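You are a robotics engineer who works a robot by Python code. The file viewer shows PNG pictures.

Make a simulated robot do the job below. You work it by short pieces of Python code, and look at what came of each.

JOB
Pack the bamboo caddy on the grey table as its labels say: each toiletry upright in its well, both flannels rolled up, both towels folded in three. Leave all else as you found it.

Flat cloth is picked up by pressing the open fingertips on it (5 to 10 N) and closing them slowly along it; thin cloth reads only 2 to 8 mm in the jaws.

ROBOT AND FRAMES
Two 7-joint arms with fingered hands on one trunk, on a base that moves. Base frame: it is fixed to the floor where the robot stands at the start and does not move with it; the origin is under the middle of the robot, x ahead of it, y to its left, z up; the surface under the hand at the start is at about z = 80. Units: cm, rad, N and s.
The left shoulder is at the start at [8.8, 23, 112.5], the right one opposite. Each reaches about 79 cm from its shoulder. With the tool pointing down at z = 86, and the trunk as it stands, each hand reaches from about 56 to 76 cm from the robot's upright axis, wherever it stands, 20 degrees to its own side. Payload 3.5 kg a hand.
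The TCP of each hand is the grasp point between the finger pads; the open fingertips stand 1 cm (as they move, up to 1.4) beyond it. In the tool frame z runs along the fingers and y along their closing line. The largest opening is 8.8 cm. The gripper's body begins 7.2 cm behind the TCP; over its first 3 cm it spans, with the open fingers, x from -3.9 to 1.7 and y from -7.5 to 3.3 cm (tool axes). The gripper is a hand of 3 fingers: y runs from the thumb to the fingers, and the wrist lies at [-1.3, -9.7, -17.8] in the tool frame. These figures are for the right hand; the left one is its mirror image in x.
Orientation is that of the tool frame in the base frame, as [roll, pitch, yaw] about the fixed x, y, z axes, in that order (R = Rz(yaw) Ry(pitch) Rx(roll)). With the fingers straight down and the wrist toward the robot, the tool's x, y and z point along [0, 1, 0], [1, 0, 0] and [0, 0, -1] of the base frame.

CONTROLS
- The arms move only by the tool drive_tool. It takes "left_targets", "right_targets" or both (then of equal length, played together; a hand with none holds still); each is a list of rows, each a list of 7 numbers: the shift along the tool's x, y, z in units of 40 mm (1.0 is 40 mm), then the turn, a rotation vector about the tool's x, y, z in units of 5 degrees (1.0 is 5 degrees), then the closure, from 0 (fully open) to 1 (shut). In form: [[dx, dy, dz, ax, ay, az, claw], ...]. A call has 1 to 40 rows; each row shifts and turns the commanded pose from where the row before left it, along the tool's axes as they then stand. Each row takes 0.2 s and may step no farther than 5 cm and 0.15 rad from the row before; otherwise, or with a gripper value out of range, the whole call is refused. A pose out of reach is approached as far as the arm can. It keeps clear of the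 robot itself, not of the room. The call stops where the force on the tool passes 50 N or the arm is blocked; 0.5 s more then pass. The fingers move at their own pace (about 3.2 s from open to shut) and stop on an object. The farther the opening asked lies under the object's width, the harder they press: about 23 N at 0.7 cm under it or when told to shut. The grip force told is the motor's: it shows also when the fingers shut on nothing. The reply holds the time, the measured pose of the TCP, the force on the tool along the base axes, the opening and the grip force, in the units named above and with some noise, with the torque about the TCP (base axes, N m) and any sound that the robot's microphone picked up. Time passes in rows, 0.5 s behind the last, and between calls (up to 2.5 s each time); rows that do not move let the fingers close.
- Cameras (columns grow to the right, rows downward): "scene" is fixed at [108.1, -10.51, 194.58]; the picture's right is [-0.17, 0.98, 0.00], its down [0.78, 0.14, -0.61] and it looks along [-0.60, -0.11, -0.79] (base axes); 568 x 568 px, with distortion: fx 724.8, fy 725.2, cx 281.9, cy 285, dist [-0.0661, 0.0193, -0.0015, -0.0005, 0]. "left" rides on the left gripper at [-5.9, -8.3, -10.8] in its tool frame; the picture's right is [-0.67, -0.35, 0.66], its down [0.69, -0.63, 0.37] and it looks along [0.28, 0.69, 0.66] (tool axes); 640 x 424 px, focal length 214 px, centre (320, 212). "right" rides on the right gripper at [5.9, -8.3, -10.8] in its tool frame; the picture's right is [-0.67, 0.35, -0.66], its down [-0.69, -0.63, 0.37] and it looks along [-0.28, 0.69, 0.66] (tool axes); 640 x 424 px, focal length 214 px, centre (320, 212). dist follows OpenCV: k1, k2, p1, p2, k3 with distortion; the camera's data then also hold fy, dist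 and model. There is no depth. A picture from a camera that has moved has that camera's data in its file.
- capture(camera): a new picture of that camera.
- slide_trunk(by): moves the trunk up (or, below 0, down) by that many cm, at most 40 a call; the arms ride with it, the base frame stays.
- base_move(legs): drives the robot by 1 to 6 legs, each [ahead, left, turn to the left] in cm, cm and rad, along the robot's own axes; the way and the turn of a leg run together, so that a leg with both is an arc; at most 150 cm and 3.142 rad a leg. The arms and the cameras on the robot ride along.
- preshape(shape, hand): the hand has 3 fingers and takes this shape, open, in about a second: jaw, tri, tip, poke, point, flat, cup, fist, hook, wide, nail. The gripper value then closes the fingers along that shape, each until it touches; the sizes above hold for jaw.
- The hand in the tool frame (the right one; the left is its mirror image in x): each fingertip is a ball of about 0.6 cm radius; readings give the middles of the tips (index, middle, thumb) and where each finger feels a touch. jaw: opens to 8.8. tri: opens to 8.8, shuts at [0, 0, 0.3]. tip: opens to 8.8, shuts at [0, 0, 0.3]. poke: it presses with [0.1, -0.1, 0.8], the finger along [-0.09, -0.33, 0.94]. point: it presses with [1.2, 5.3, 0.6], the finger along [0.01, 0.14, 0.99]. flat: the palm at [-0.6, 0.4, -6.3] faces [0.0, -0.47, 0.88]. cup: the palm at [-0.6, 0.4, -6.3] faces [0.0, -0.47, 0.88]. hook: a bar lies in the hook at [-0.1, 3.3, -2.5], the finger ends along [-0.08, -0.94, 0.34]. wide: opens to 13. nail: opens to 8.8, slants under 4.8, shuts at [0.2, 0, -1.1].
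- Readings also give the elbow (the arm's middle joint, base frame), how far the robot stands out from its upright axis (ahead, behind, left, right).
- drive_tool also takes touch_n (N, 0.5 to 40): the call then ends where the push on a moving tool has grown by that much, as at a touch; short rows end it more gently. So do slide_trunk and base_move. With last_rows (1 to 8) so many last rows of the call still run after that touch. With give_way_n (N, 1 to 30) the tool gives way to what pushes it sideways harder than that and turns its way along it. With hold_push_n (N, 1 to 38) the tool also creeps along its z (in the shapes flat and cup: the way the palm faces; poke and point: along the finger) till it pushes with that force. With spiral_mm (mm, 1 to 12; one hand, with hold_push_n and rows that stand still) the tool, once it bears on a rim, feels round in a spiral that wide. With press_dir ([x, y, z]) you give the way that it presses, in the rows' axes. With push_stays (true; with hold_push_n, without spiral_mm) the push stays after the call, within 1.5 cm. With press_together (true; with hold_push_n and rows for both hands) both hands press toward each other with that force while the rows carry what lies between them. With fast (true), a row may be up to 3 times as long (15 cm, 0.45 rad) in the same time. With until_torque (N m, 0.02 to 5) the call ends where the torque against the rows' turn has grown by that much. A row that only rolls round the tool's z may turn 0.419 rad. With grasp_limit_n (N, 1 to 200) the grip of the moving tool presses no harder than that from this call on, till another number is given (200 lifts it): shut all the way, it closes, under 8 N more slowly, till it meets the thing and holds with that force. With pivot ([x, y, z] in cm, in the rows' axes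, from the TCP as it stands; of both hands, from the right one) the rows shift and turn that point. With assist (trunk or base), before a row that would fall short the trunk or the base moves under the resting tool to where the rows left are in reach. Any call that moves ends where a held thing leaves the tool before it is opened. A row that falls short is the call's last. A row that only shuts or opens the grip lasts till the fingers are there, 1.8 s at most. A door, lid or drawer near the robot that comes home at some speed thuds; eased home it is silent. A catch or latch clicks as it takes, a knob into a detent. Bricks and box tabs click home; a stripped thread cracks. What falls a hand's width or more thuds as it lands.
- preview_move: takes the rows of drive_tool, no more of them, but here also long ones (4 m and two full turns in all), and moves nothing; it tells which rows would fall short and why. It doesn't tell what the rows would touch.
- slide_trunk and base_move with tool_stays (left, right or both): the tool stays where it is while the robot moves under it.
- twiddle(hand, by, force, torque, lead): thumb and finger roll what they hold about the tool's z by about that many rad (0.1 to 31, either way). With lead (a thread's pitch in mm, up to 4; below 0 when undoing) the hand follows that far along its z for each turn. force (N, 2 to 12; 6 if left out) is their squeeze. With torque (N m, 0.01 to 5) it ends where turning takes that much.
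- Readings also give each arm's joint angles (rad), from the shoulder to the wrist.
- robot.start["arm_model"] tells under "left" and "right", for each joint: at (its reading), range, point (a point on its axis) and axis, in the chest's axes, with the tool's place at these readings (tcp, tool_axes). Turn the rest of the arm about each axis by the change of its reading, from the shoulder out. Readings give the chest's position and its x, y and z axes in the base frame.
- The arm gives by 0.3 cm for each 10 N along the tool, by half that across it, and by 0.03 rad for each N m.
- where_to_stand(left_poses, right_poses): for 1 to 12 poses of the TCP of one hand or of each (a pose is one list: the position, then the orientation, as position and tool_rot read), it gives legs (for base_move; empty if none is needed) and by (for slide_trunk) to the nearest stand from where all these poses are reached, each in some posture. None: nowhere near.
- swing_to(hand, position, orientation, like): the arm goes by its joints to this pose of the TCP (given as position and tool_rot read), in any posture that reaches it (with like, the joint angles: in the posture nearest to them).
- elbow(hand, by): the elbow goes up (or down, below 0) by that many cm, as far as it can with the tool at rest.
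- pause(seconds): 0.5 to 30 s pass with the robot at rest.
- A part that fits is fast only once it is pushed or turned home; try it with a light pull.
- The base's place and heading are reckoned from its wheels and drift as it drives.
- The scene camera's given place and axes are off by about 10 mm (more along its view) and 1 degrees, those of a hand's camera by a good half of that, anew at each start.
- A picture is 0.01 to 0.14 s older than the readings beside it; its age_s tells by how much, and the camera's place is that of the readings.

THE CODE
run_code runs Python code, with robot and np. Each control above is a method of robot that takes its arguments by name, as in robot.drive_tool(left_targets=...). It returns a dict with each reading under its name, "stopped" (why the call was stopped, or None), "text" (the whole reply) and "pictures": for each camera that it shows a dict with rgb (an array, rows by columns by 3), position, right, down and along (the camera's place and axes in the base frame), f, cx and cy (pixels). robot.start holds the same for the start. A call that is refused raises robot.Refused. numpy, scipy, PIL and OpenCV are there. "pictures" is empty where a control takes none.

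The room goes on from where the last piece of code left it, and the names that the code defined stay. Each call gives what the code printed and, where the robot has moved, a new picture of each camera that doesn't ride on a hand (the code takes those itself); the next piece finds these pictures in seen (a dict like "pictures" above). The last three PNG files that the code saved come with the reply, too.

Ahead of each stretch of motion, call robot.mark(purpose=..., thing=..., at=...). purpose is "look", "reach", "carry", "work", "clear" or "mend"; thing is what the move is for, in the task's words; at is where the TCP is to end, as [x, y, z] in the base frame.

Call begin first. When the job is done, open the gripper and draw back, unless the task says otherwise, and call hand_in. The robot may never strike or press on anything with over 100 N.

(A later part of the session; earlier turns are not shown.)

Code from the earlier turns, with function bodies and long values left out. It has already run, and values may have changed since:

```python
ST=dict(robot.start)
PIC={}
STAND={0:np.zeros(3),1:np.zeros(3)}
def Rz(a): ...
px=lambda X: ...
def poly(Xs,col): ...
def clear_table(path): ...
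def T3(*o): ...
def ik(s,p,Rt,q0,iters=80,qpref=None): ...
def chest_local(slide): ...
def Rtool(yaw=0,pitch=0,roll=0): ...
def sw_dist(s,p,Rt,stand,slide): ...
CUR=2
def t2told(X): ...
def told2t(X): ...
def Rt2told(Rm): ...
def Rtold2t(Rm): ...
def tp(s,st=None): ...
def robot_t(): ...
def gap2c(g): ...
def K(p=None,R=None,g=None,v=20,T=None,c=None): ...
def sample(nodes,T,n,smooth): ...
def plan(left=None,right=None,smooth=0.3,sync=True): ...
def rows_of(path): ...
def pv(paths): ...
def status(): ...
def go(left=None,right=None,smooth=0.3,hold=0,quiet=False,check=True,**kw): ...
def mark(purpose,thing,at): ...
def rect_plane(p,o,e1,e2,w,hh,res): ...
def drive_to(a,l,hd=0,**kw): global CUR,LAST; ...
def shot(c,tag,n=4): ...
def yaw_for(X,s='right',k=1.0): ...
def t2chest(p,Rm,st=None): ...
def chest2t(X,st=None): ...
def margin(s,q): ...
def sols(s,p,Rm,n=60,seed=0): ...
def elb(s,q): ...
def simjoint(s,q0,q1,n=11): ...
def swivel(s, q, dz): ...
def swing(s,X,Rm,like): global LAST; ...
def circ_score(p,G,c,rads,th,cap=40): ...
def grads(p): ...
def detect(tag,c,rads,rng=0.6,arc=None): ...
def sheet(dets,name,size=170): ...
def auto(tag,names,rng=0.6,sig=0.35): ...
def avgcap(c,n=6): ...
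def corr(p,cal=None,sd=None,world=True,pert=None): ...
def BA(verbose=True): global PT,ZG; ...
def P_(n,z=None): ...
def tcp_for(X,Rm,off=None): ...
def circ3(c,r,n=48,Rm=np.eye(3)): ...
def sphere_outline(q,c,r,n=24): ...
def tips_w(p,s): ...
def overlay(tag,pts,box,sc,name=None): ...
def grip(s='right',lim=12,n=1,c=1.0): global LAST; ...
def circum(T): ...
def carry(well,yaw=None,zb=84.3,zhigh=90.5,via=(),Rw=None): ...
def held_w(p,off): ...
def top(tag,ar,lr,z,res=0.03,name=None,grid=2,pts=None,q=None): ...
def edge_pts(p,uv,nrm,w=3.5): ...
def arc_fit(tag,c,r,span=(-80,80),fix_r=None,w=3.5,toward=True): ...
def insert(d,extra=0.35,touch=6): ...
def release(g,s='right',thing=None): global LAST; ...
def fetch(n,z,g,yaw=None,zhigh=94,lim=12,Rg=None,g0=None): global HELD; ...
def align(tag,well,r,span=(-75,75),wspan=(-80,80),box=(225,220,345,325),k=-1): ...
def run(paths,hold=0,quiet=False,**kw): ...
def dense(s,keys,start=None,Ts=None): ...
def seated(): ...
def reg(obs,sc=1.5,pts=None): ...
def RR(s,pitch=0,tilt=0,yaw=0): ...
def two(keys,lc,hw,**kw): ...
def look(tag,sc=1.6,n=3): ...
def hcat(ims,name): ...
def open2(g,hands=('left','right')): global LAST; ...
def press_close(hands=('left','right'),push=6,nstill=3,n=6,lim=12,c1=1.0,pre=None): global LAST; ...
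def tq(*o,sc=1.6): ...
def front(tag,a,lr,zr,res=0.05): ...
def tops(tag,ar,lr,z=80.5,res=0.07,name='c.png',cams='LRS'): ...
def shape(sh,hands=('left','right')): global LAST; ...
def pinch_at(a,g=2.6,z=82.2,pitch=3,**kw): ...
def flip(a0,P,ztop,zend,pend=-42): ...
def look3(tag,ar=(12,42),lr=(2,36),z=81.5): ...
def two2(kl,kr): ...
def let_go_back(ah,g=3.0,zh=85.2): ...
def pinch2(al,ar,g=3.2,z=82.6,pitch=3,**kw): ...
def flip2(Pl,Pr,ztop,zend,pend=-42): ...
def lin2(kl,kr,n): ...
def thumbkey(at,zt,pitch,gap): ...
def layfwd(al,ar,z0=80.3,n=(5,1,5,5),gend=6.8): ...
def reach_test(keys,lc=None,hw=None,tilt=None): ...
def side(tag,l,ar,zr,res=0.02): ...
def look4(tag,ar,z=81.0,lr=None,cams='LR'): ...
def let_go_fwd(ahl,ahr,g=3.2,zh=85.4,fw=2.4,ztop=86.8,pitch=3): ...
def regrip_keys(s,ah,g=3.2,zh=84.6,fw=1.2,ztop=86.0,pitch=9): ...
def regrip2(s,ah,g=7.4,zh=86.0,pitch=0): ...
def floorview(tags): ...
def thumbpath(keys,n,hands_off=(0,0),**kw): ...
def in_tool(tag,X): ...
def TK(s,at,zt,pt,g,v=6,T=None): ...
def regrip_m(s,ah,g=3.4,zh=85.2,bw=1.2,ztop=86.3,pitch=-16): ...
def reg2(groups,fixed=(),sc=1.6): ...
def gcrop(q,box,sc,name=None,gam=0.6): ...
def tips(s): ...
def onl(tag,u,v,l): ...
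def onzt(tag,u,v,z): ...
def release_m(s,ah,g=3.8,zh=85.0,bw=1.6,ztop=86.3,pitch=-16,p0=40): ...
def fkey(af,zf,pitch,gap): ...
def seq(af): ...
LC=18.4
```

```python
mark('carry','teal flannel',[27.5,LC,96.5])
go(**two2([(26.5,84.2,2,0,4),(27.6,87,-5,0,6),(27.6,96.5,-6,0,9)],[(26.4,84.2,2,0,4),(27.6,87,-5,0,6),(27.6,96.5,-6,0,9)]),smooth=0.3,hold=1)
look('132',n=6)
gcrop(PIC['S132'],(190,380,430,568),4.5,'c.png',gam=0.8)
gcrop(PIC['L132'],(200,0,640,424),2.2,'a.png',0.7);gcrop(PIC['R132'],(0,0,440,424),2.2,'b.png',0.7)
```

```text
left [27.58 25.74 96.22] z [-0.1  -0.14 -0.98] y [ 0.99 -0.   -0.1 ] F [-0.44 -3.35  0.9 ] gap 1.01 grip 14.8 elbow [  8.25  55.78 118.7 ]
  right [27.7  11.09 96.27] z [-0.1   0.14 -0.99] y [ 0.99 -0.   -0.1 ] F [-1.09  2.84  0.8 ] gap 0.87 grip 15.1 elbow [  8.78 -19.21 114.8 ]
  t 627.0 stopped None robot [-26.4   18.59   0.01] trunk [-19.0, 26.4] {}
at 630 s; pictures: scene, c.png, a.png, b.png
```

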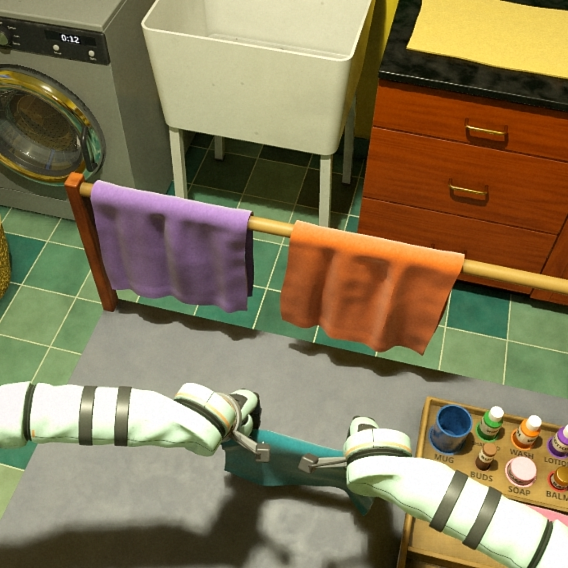

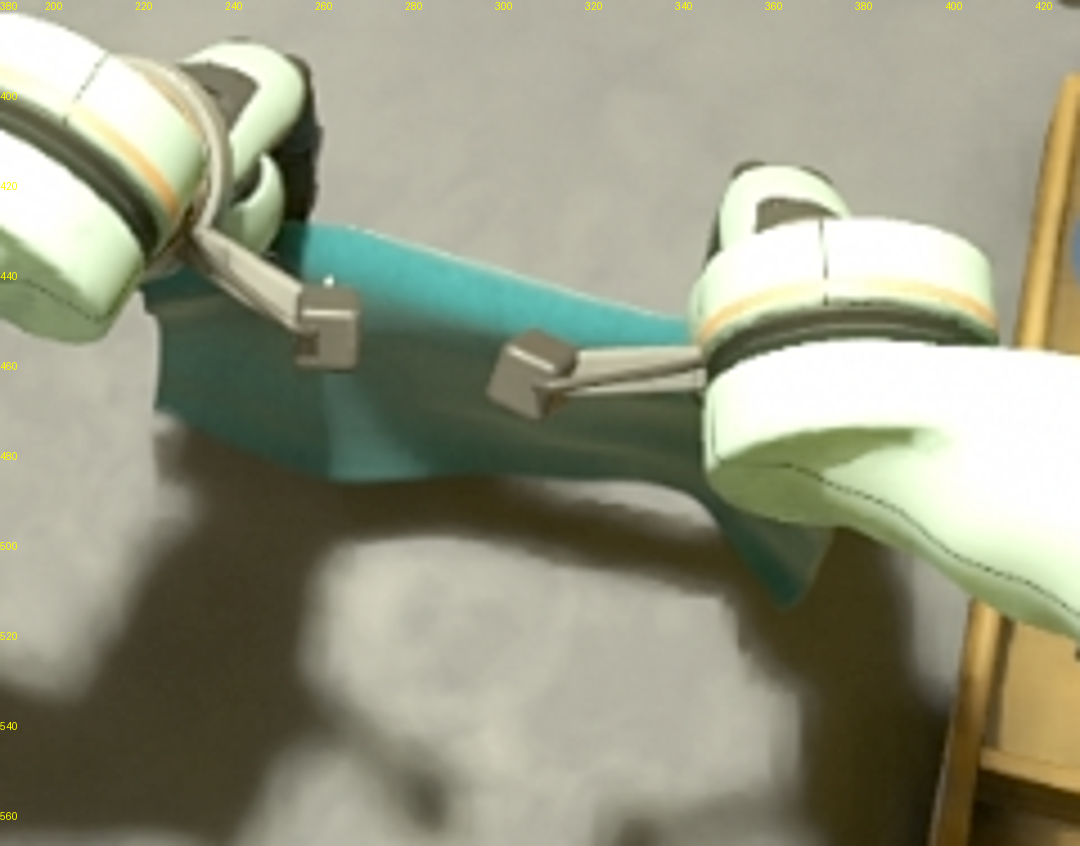

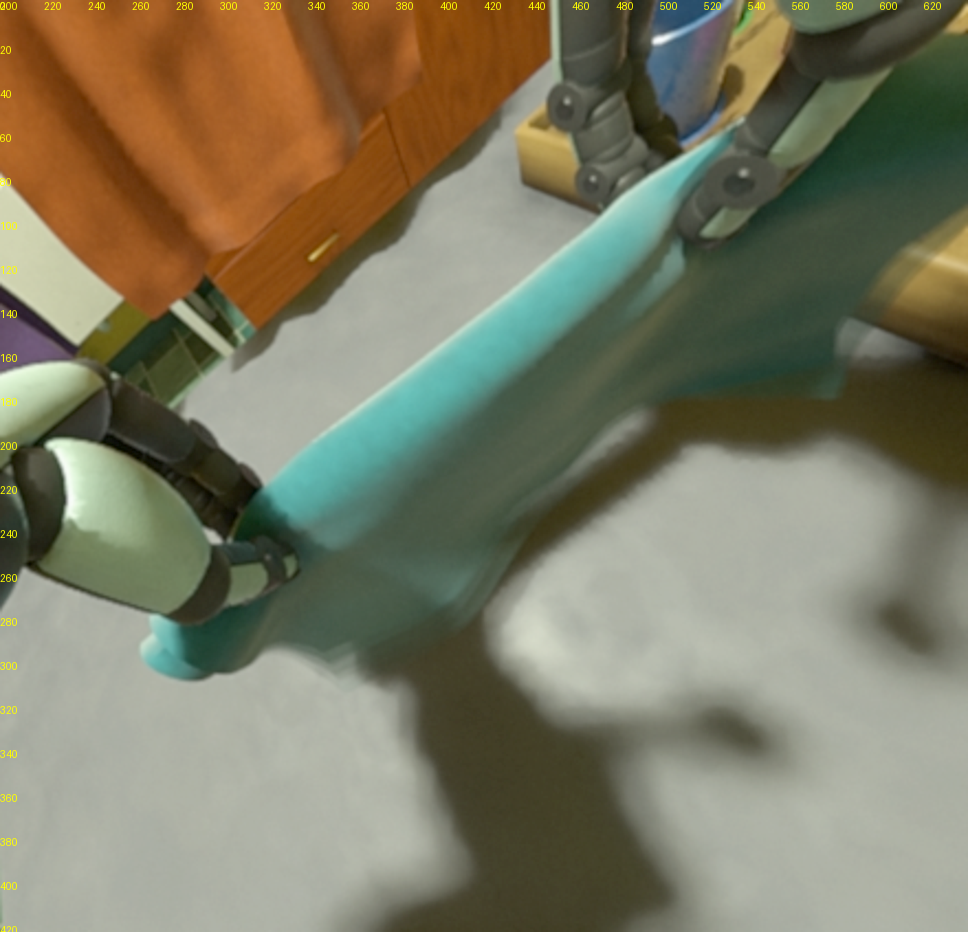

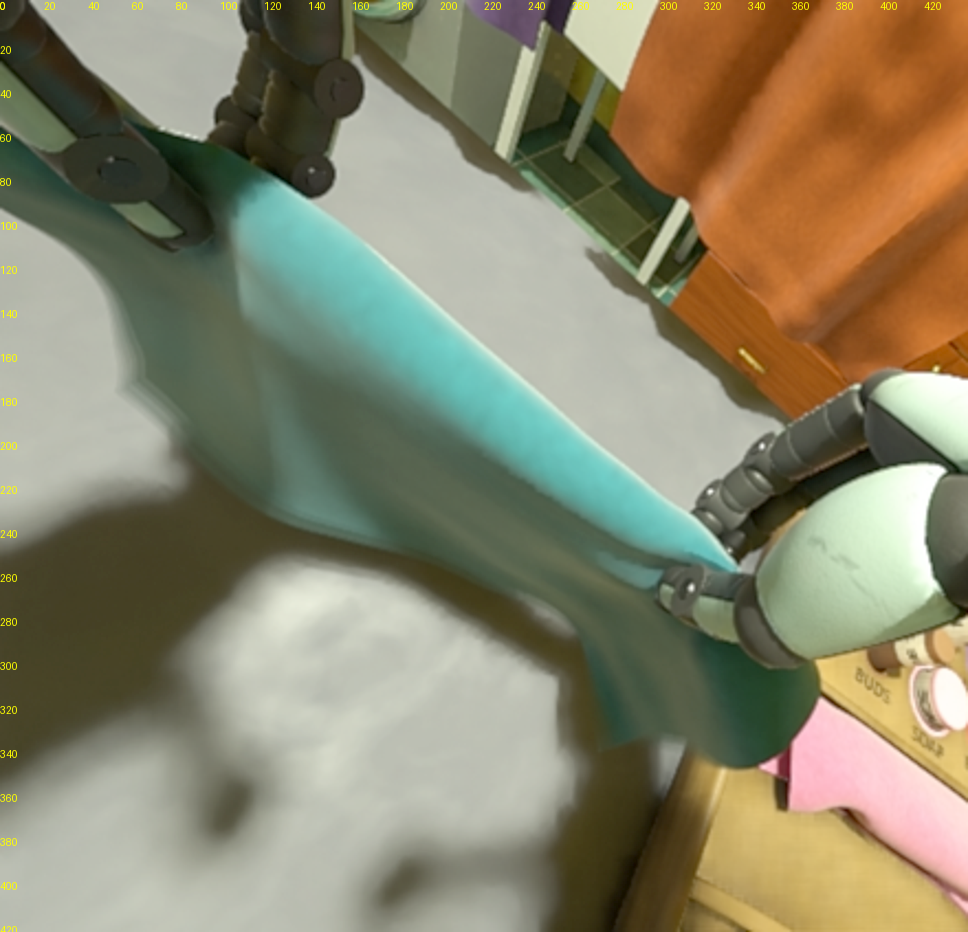

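```python
look('133',n=3)
gcrop(PIC['S133'],(190,380,430,568),4.5,'c.png',gam=0.8)
gcrop(PIC['L133'],(200,0,640,424),2.2,'a.png',0.7);gcrop(PIC['R133'],(0,0,440,424),2.2,'b.png',0.7)
```

```text
at 630 s; pictures: c.png, a.png, b.png
```

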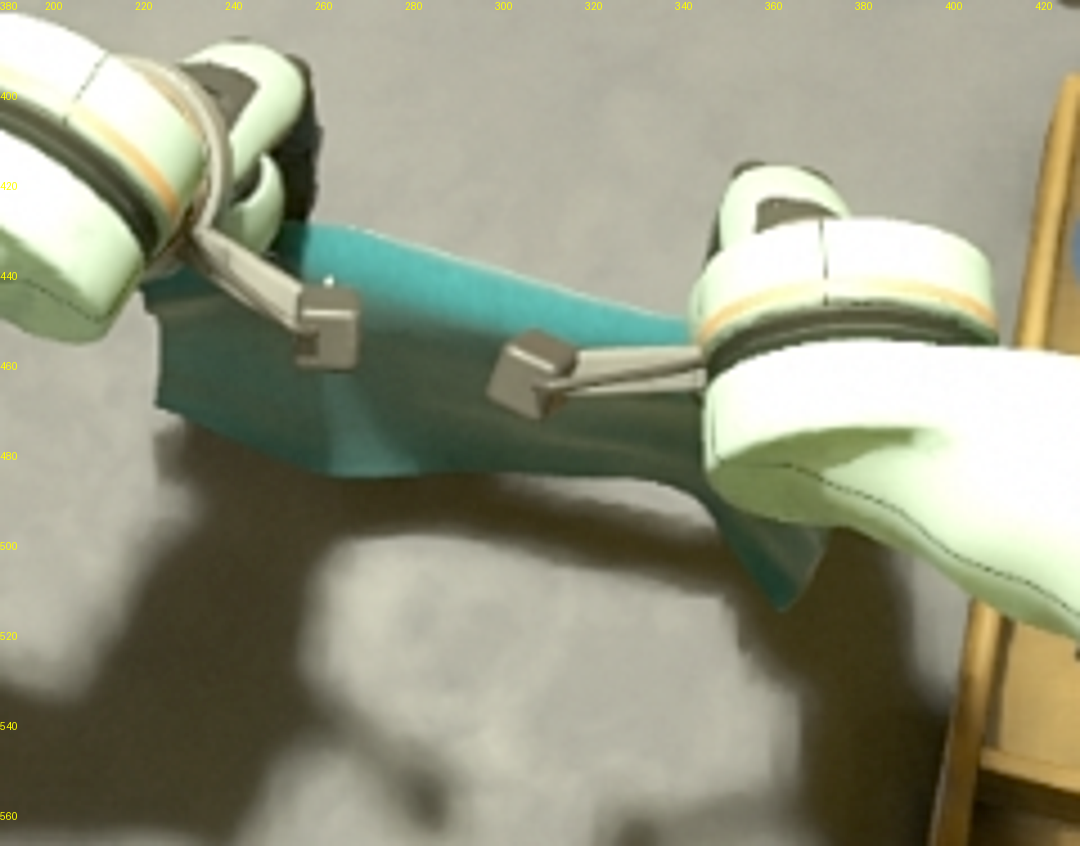

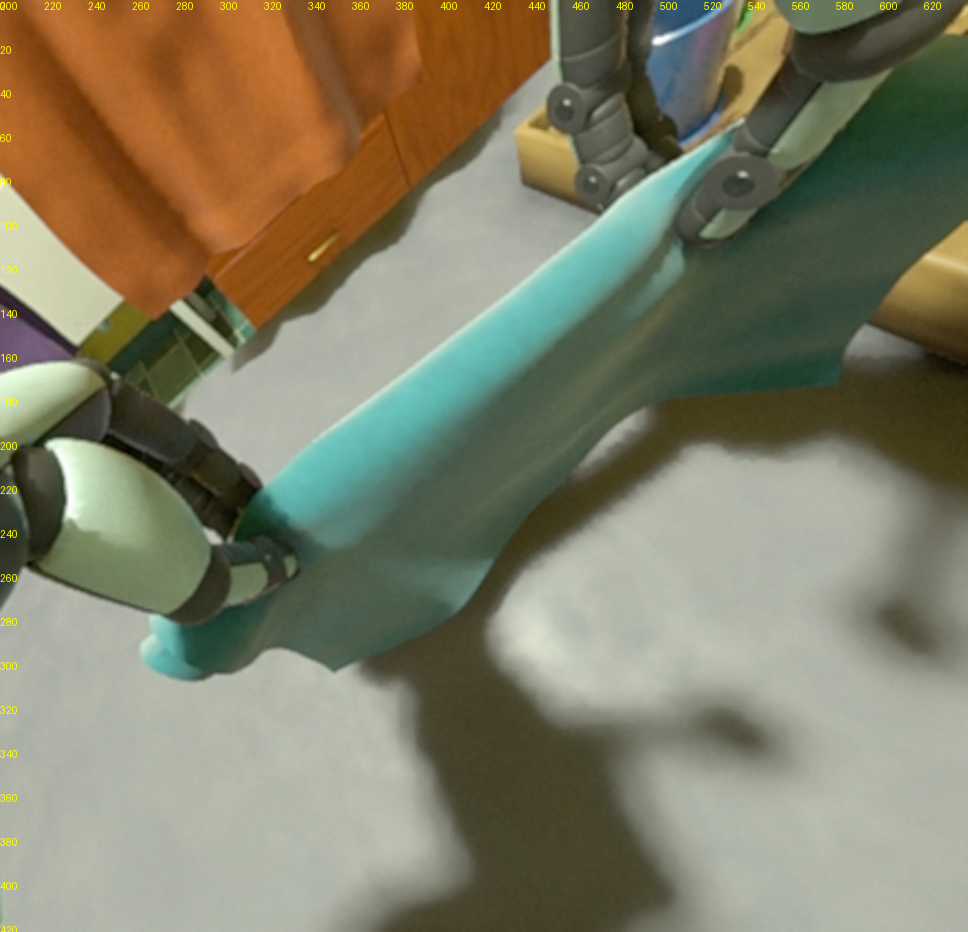

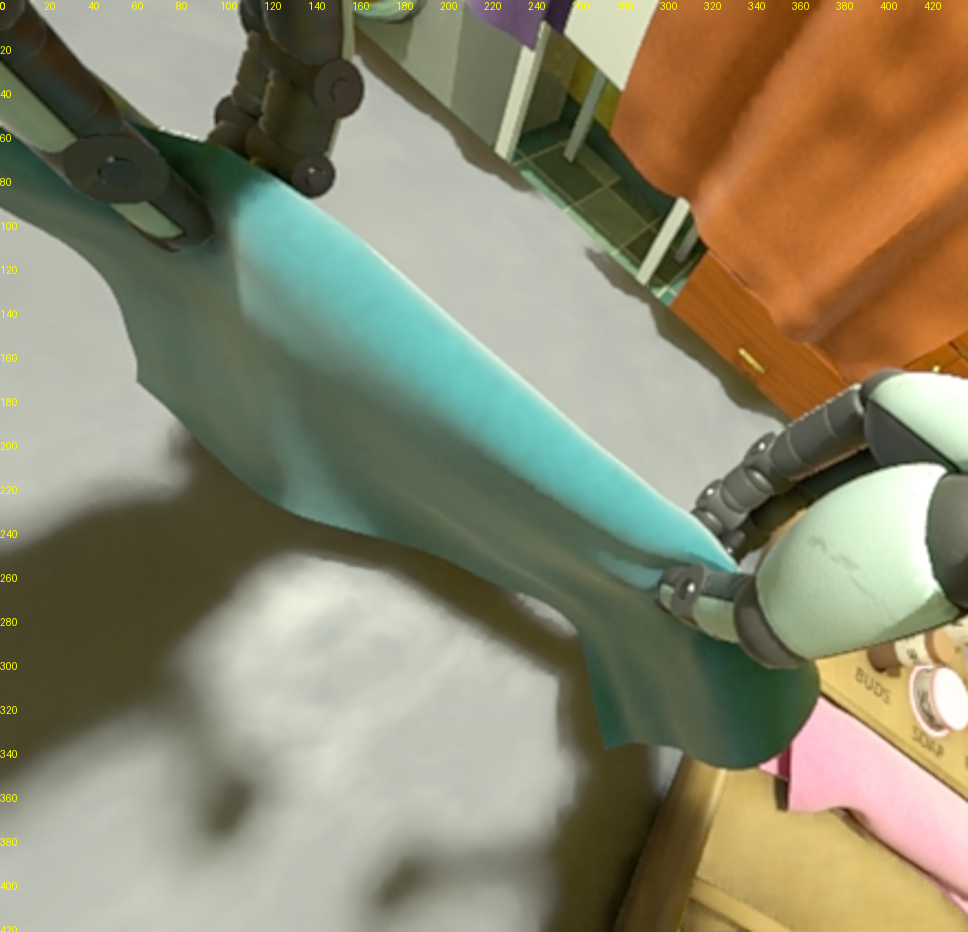

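```python
print('L',tq(('L133',348,302),('R133',62,173),('S133',223.5,470),sc=1))
print('R',tq(('L133',577,174),('R133',275,340),('S133',363,515.5),sc=1))
print('mL',tq(('L133',410,274),('R133',130,232),('S133',262,485),sc=1))
print('mR',tq(('L133',496,183),('R133',258,280),('S133',338,487),sc=1))
```

```text
L (array([26.35, 29.9 , 84.44]), [0.51, 0.23, 0.29])
R (array([24.07,  6.93, 85.91]), [0.22, 0.07, 0.17])
mL (array([25.21, 22.82, 84.92]), [0.46, 0.08, 0.43])
mR (array([27.01, 11.6 , 87.31]), [0.09, 0.18, 0.2])
at 630 s; pictures: none, as the robot has not moved
```

```python
mark('carry','teal flannel',[29,-17,98])
go(**two2([(30,98,-6,0,6)],[(30,98,-6,0,6)]),smooth=0.3,quiet=True)
drive_to(-27.2,-16.7)
look('134',n=5)
gcrop(PIC['L134'],(280,40,520,240),4.2,'a.png',0.8);gcrop(PIC['R134'],(140,40,380,240),4.2,'b.png',0.8)
tops('134',(10,50),(-36,3),z=83.3,res=0.07,cams='LRS')
```

```text
[[-0.9, -35.29, -0.0057]]
  left [ 28.9  -10.27  97.74] z [-0.11 -0.14 -0.98] y [ 0.99 -0.01 -0.11] F [-0.33 -0.88 -0.4 ] gap 1.01 grip 14.8 elbow [  7.79  19.36 119.  ]
  right [ 28.7  -24.87  97.93] z [-0.11  0.15 -0.98] y [ 0.99 -0.01 -0.11] F [0.32 2.92 1.2 ] gap 0.87 grip 14.8 elbow [  7.4  -54.09 115.2 ]
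  t 633.6 stopped None robot [-28.03 -16.75  -0.01] trunk [-19.1, 26.4] {}
at 634 s; pictures: scene, a.png, b.png, c.png
```

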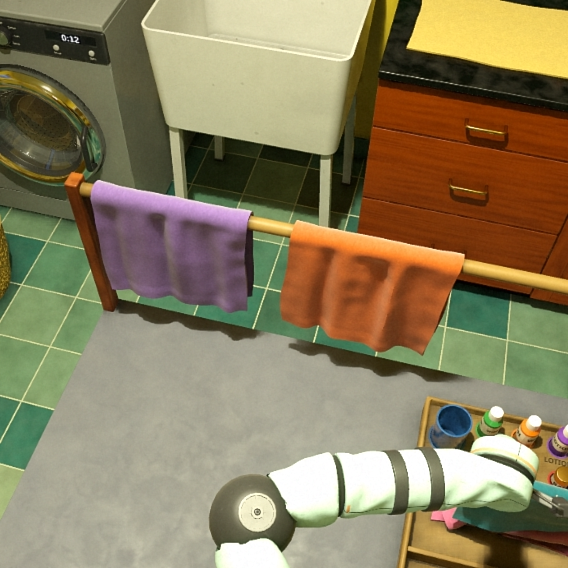

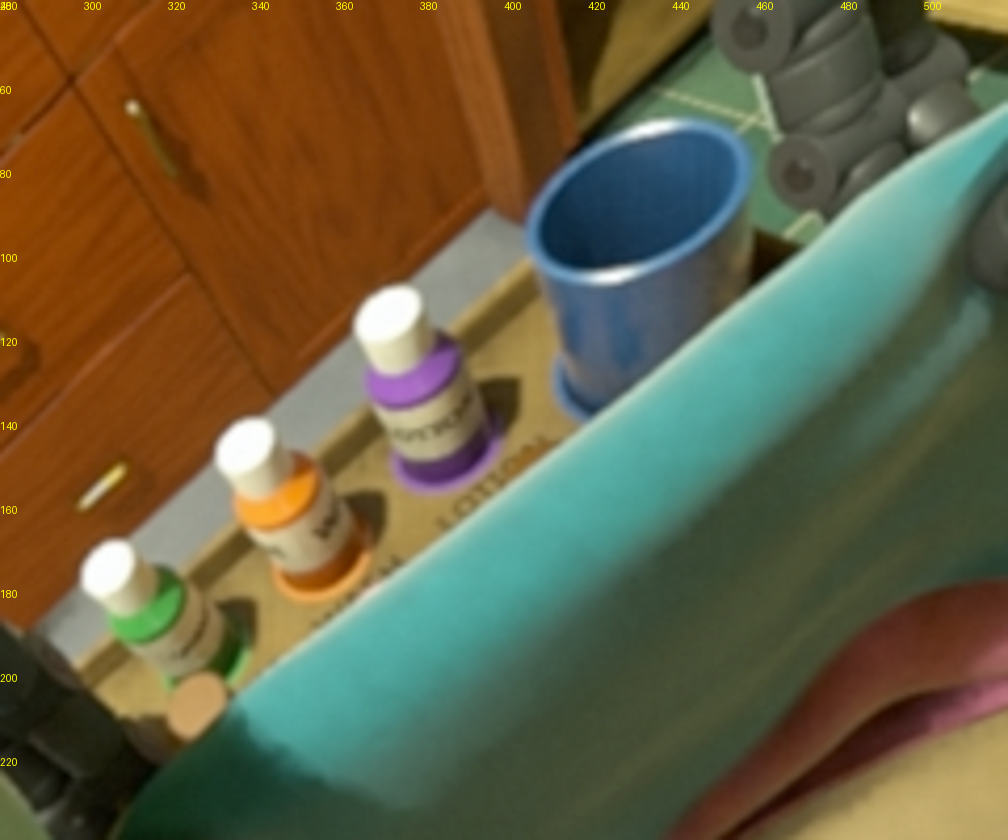

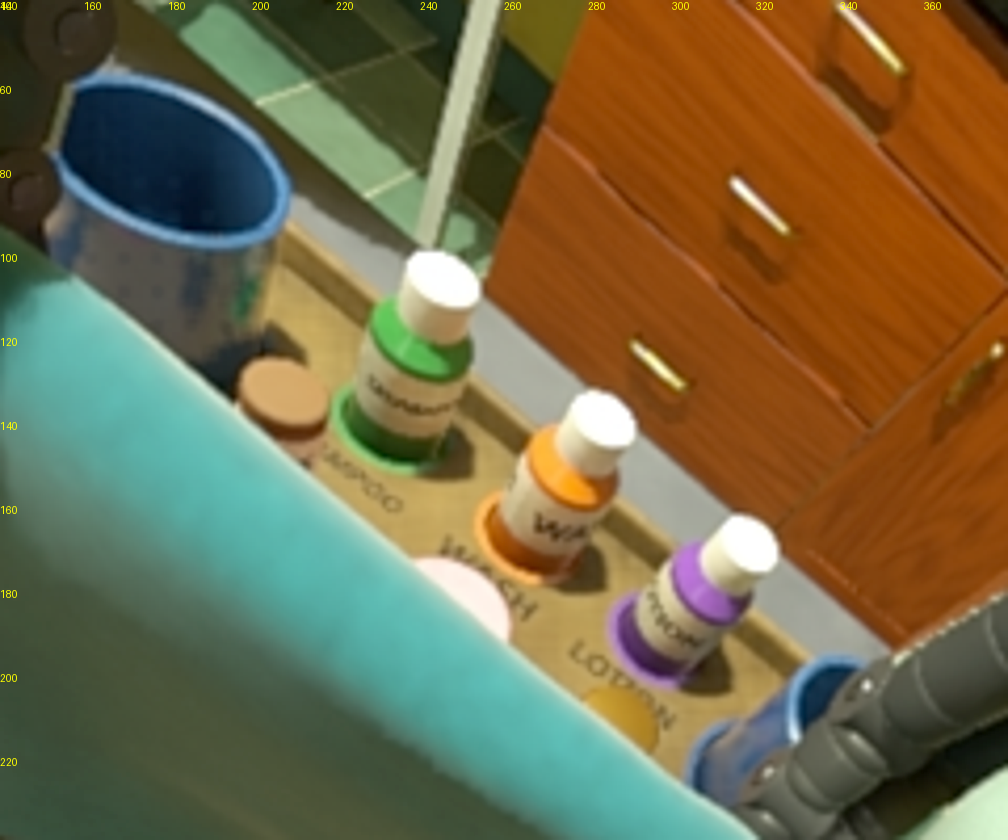

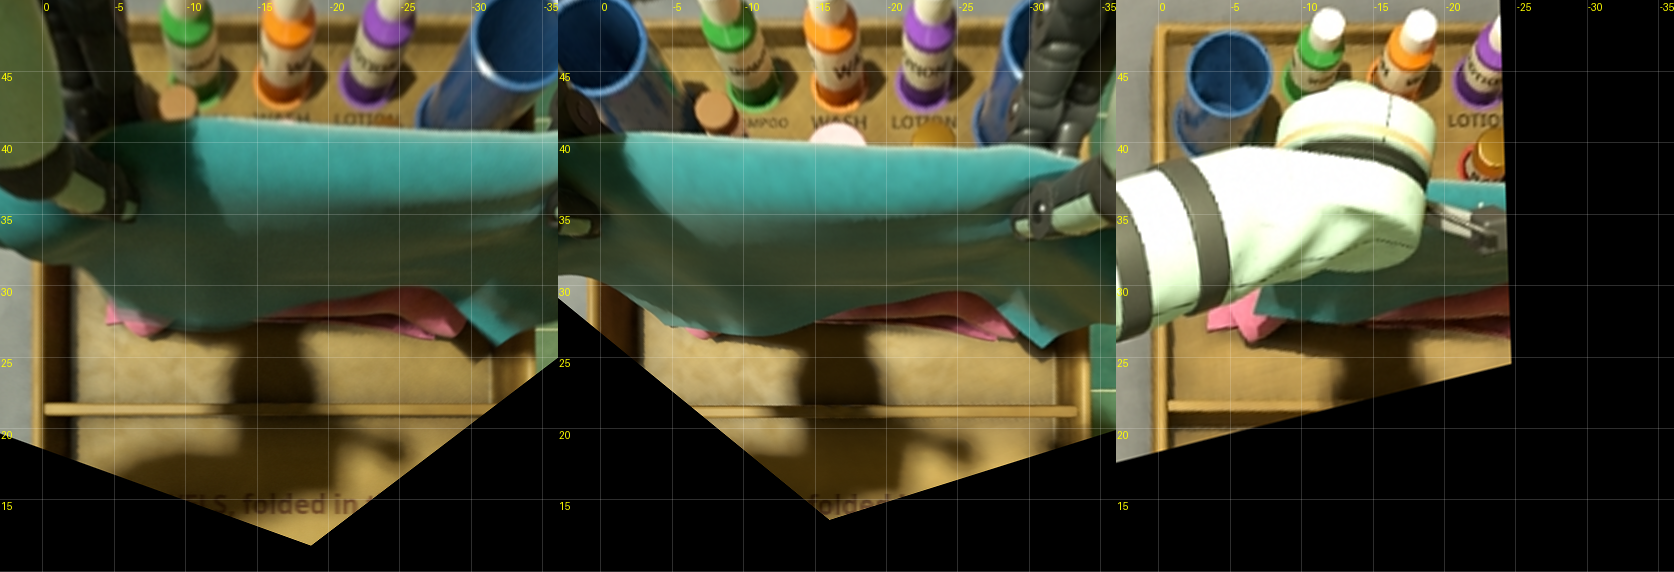

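```python
CAPS={'sh':[44.6,-10.45,89.7],'wa':[44.45,-16.55,89.7],'lo':[44.5,-22.6,89.7],'bu':[38.55,-10.2,88.5]}
x0=STAND[CUR].copy()
reg([('L134',CAPS['sh'],305.2,175.2),('L134',CAPS['wa'],338.1,145.9),('L134',CAPS['lo'],372.4,113.8),('L134',CAPS['bu'],326.4,207.4),('R134',CAPS['sh'],245,106.2),('R134',CAPS['wa'],283.1,139.5),('R134',CAPS['lo'],317.8,169.3),('R134',CAPS['bu'],206.9,132.8)],sc=1)
status()
tops('134',(10,50),(-36,3),z=83.3,res=0.07,cams='LR')
```

```text
shift [-0.05 -0.28 -0.  ] res [-0.   0.9 -0.1  1.1  0.   1.4  0.3  0.8  0.5 -0.4  0.4  0.1  0.8  0.3  1.8 -0.2] robot [-28.01 -16.47  -0.01]
  left [ 28.93 -10.07  97.74] z [-0.11 -0.14 -0.98] y [ 0.99 -0.02 -0.11] F [-0.33 -0.88 -0.4 ] gap 1.01 grip 14.8 elbow [  7.86  19.59 119.  ]
  right [ 28.71 -24.67  97.93] z [-0.1   0.15 -0.98] y [ 0.99 -0.02 -0.11] F [0.33 2.92 1.2 ] gap 0.87 grip 14.8 elbow [  7.37 -53.86 115.2 ]
  t 633.6 stopped None robot [-28.01 -16.47  -0.01] trunk [-19.1, 26.4] {}
at 634 s; pictures: c.png
```

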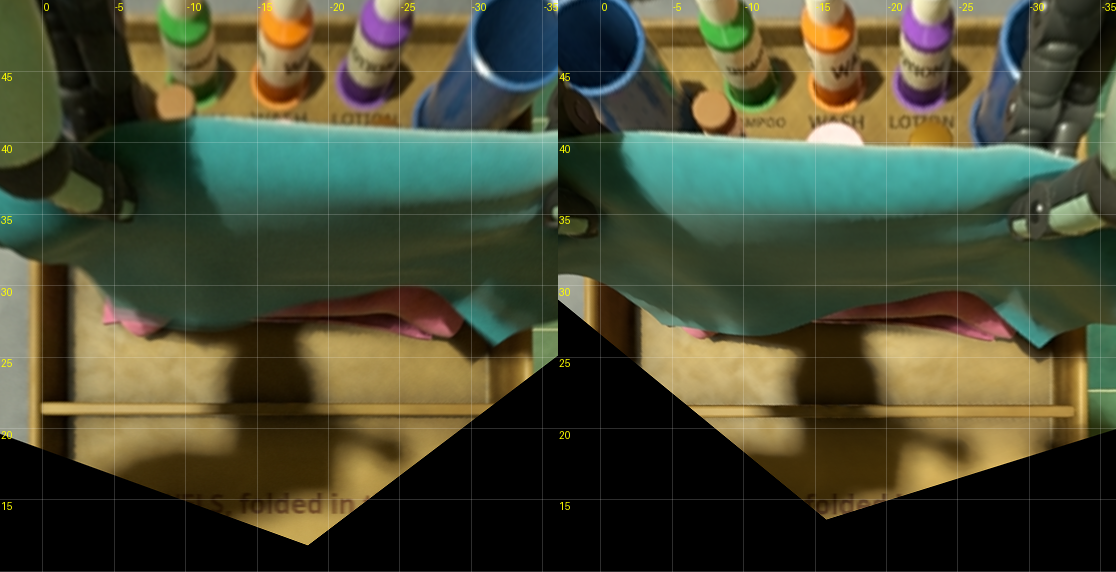

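```python
LC=-16.85
mark('carry','teal flannel',[22,LC,89.5])
ks=[(32.8,96.3,-6,0,7),(32.8,93.4,-6,0,5),(24.5,92.0,-6,0,6),(22.0,89.6,-6,0,5)]
go(**two2(ks,ks),smooth=0.3,hold=2)
look4('135',(15,40),z=82.5,lr=(-35,1),cams='LRS')
gcrop(PIC['S135'],(400,440,568,568),6,'c.png',0.8)
```

```text
left [22.03 -9.46 89.54] z [-0.1  -0.14 -0.98] y [ 0.99 -0.   -0.1 ] F [-0.15 -2.28  2.5 ] gap 0.98 grip 14.3 elbow [  7.59  21.47 115.2 ]
  right [ 22.05 -24.03  89.58] z [-0.1   0.14 -0.99] y [ 0.99  0.   -0.1 ] F [0.76 0.77 2.2 ] gap 0.87 grip 15.1 elbow [  6.66 -55.43 111.  ]
  t 638.5 stopped None robot [-28.   -16.45  -0.01] trunk [-19.1, 26.4] {'left_mean force': [0.55, 2.08, 2.44], 'right_mean force': [-0.81, -0.49, 2.3]}
at 639 s; pictures: scene, a.png, b.png, c.png
```

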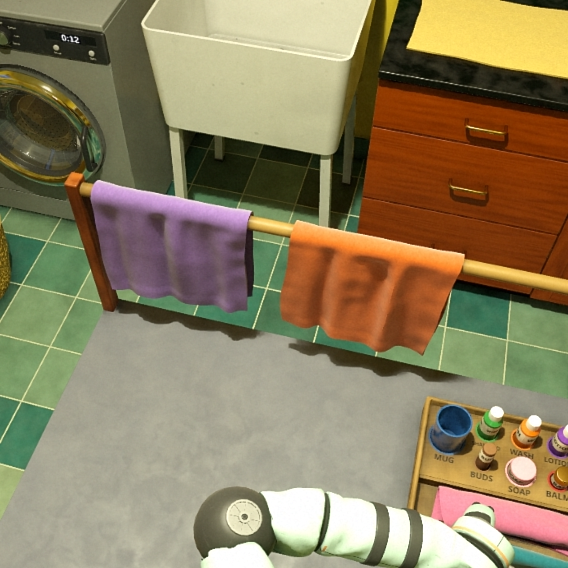

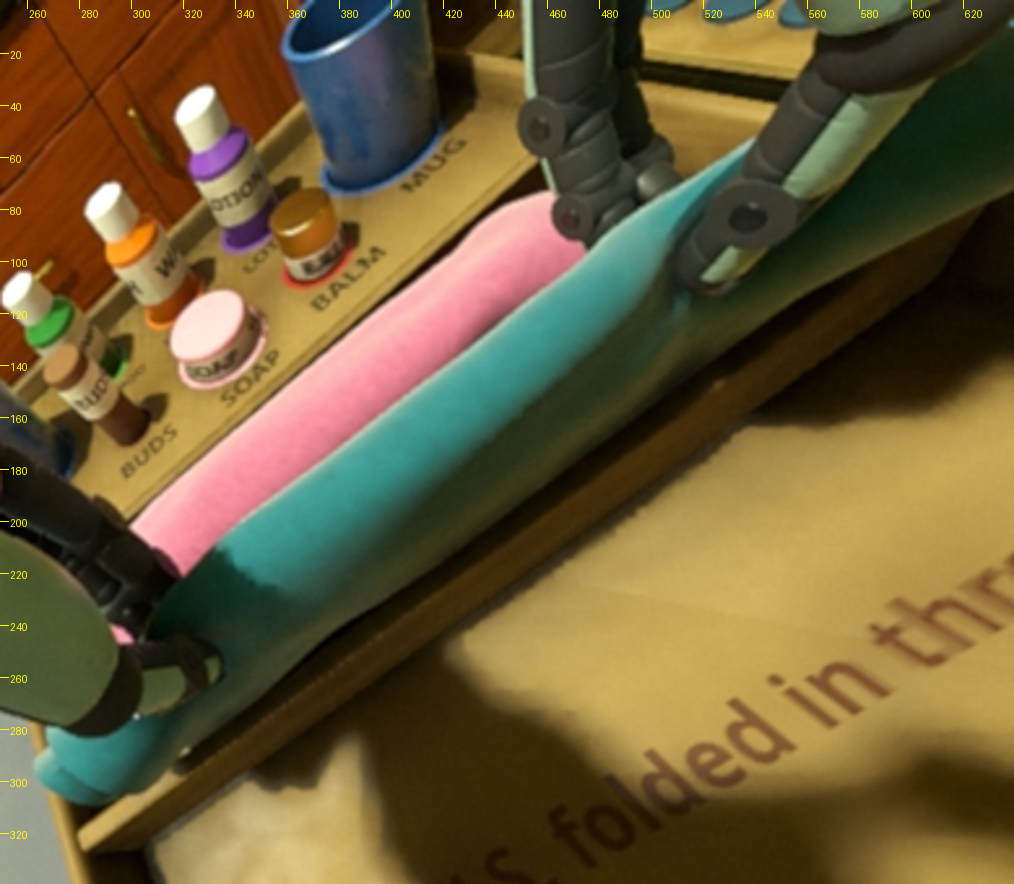

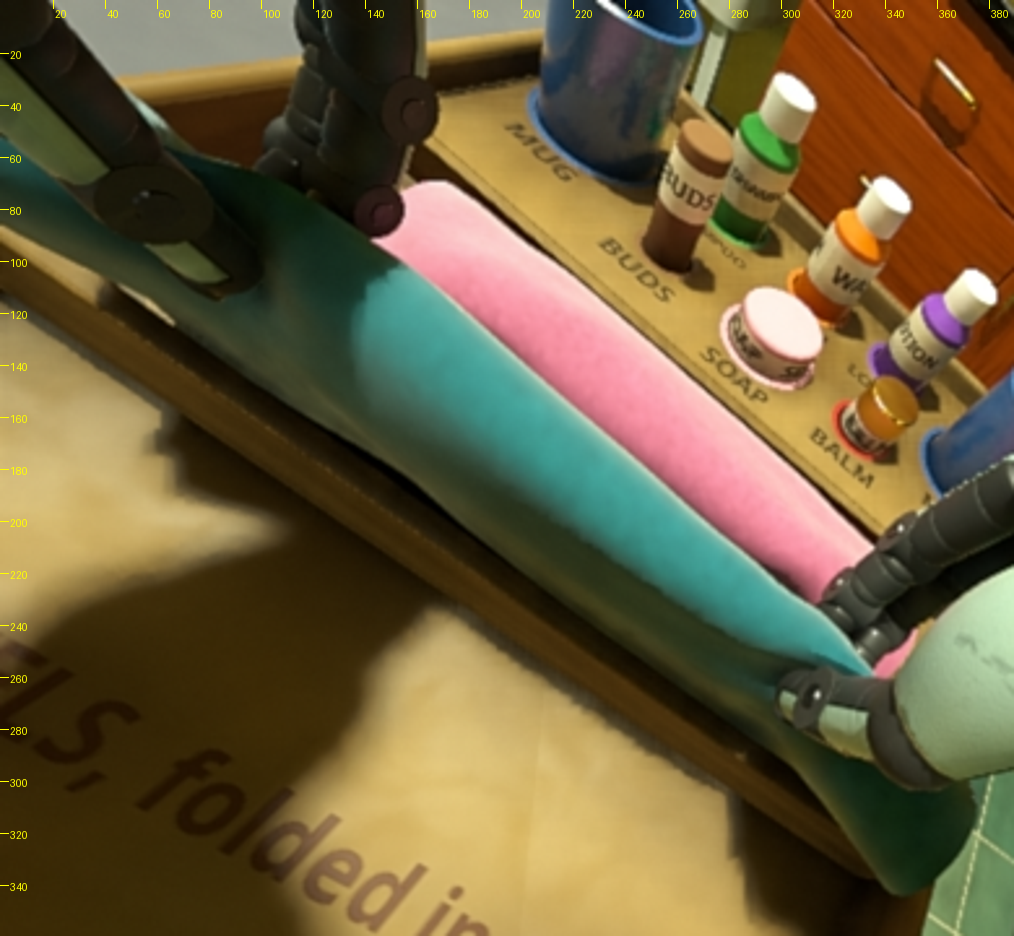

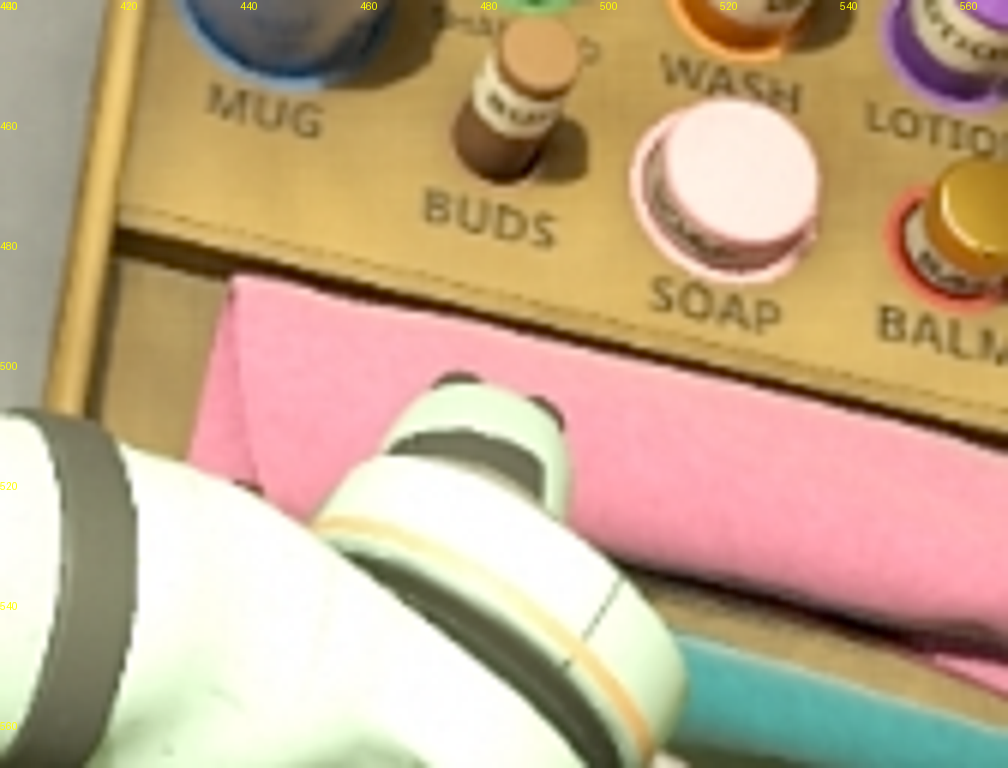

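```python
ks=[(22.7,87.6,-8,0,3.5),(22.9,85.7,-12,0,3)]
go(**two2(ks,ks),smooth=0.25,hold=1)
look4('136',(15,40),z=82.5,lr=(-35,1),cams='LRS')
gcrop(PIC['S136'],(400,440,568,568),6,'c.png',0.8)
```

```text
left [22.92 -9.54 85.74] z [-0.2  -0.14 -0.97] y [ 0.98 -0.   -0.2 ] F [ 0.79 -2.9  -0.4 ] gap 0.98 grip 15.1 elbow [  8.18  20.57 112.9 ]
  right [ 22.89 -24.11  85.72] z [-0.21  0.14 -0.97] y [ 0.98  0.   -0.21] F [-0.67  2.31  3.  ] gap 0.87 grip 15.1 elbow [  7.01 -54.64 108.9 ]
  t 640.7 stopped None robot [-28.   -16.45  -0.01] trunk [-19.1, 26.4] {}
at 641 s; pictures: scene, a.png, b.png, c.png
```

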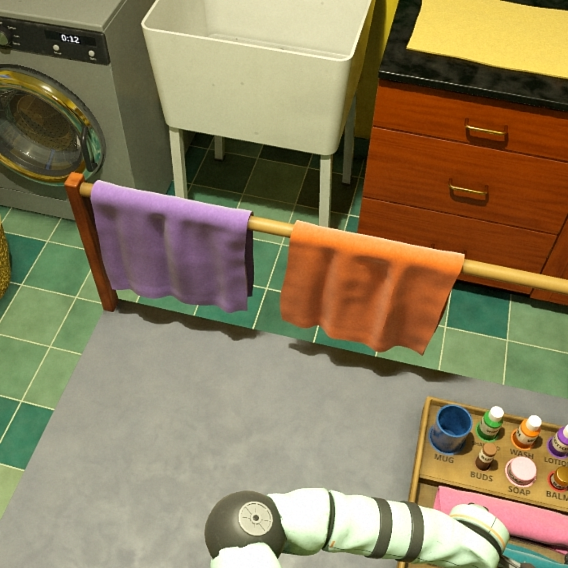

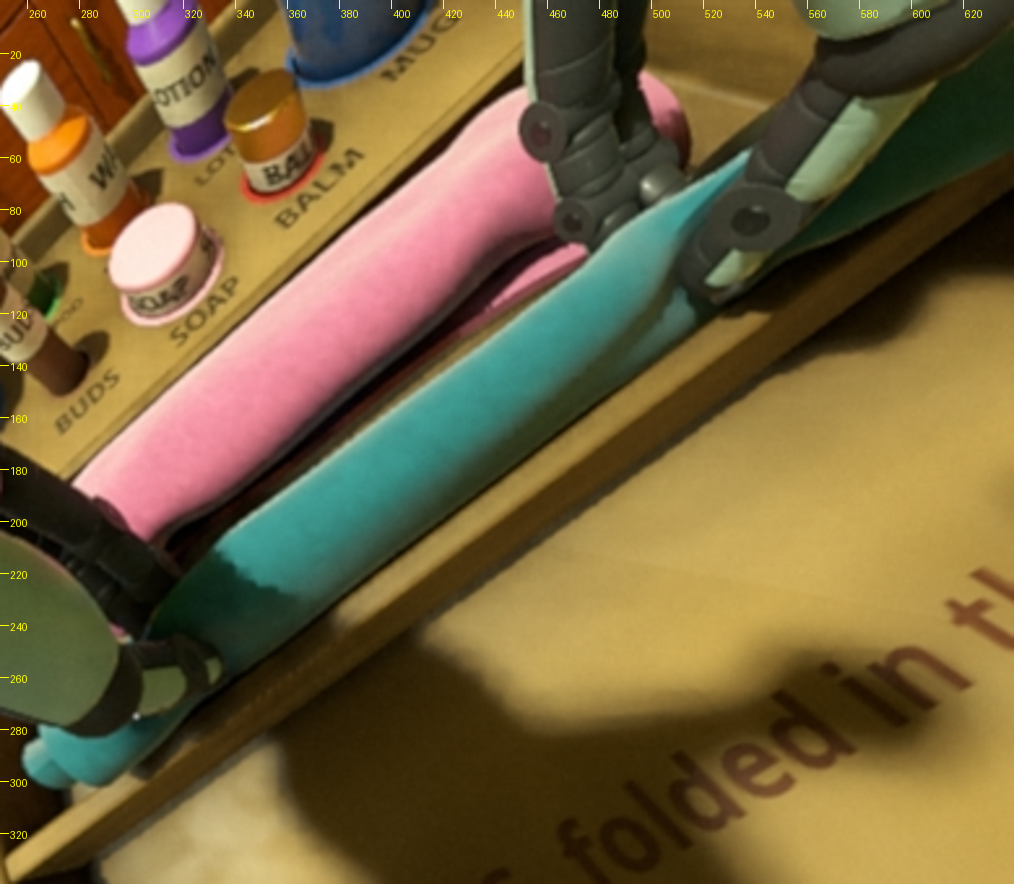

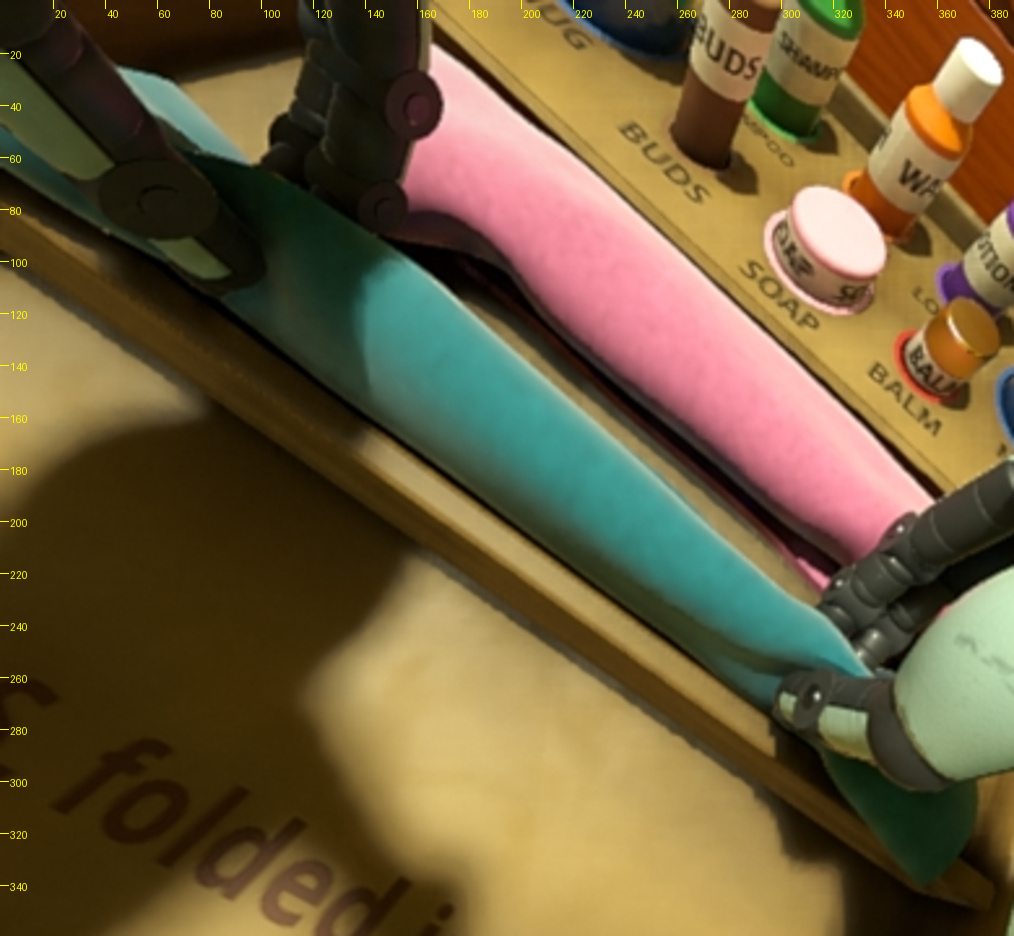

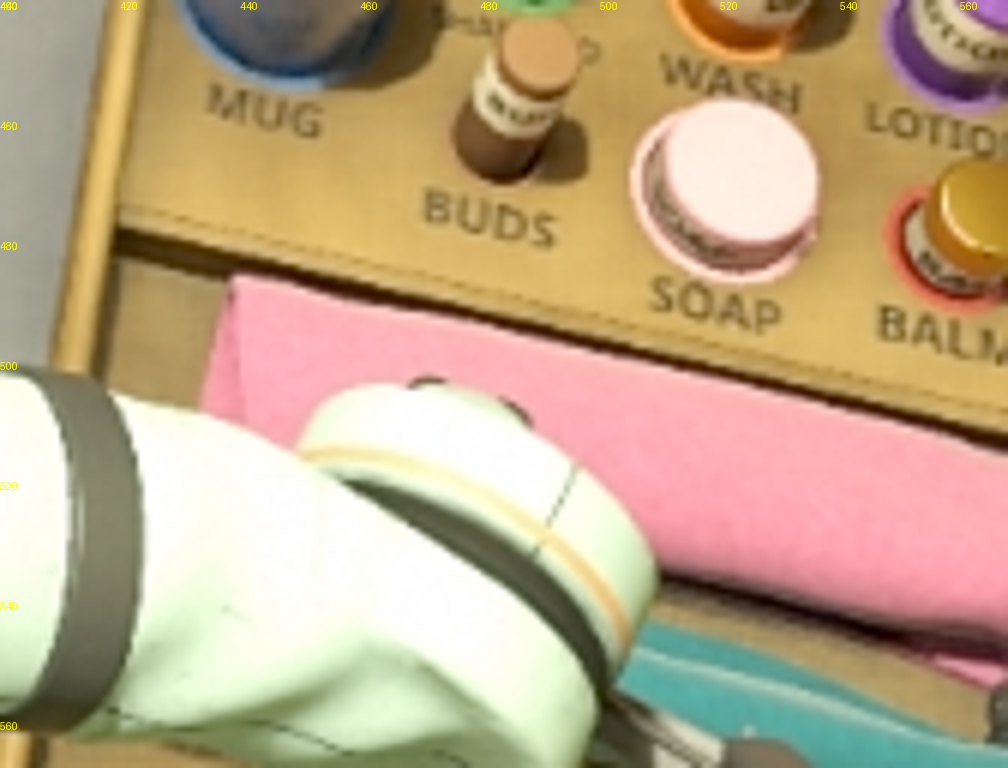

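```python
mark('carry','teal flannel',[25.9,LC,83.5])
ks=[(24.0,85.4,-17,0,3),(25.2,84.7,-22,0,3),(26.0,83.6,-26,0,3)]
go(**two2(ks,ks),smooth=0.25,hold=1)
look4('137',(15,40),z=83,lr=(-35,1),cams='LRS')
```

```text
left [26.   -9.56 83.62] z [-0.44 -0.14 -0.89] y [ 0.9   0.   -0.44] F [-0.17 -2.18  1.5 ] gap 0.95 grip 15.2 elbow [  9.51  17.47 111.2 ]
  right [ 25.97 -24.14  83.67] z [-0.44  0.14 -0.89] y [ 0.9  -0.   -0.44] F [0.27 2.71 5.2 ] gap 0.84 grip 14.5 elbow [  8.38 -51.31 107.8 ]
  t 642.6 stopped None robot [-28.01 -16.45  -0.01] trunk [-19.1, 26.4] {}
at 643 s; pictures: scene, a.png, b.png, c.png
```

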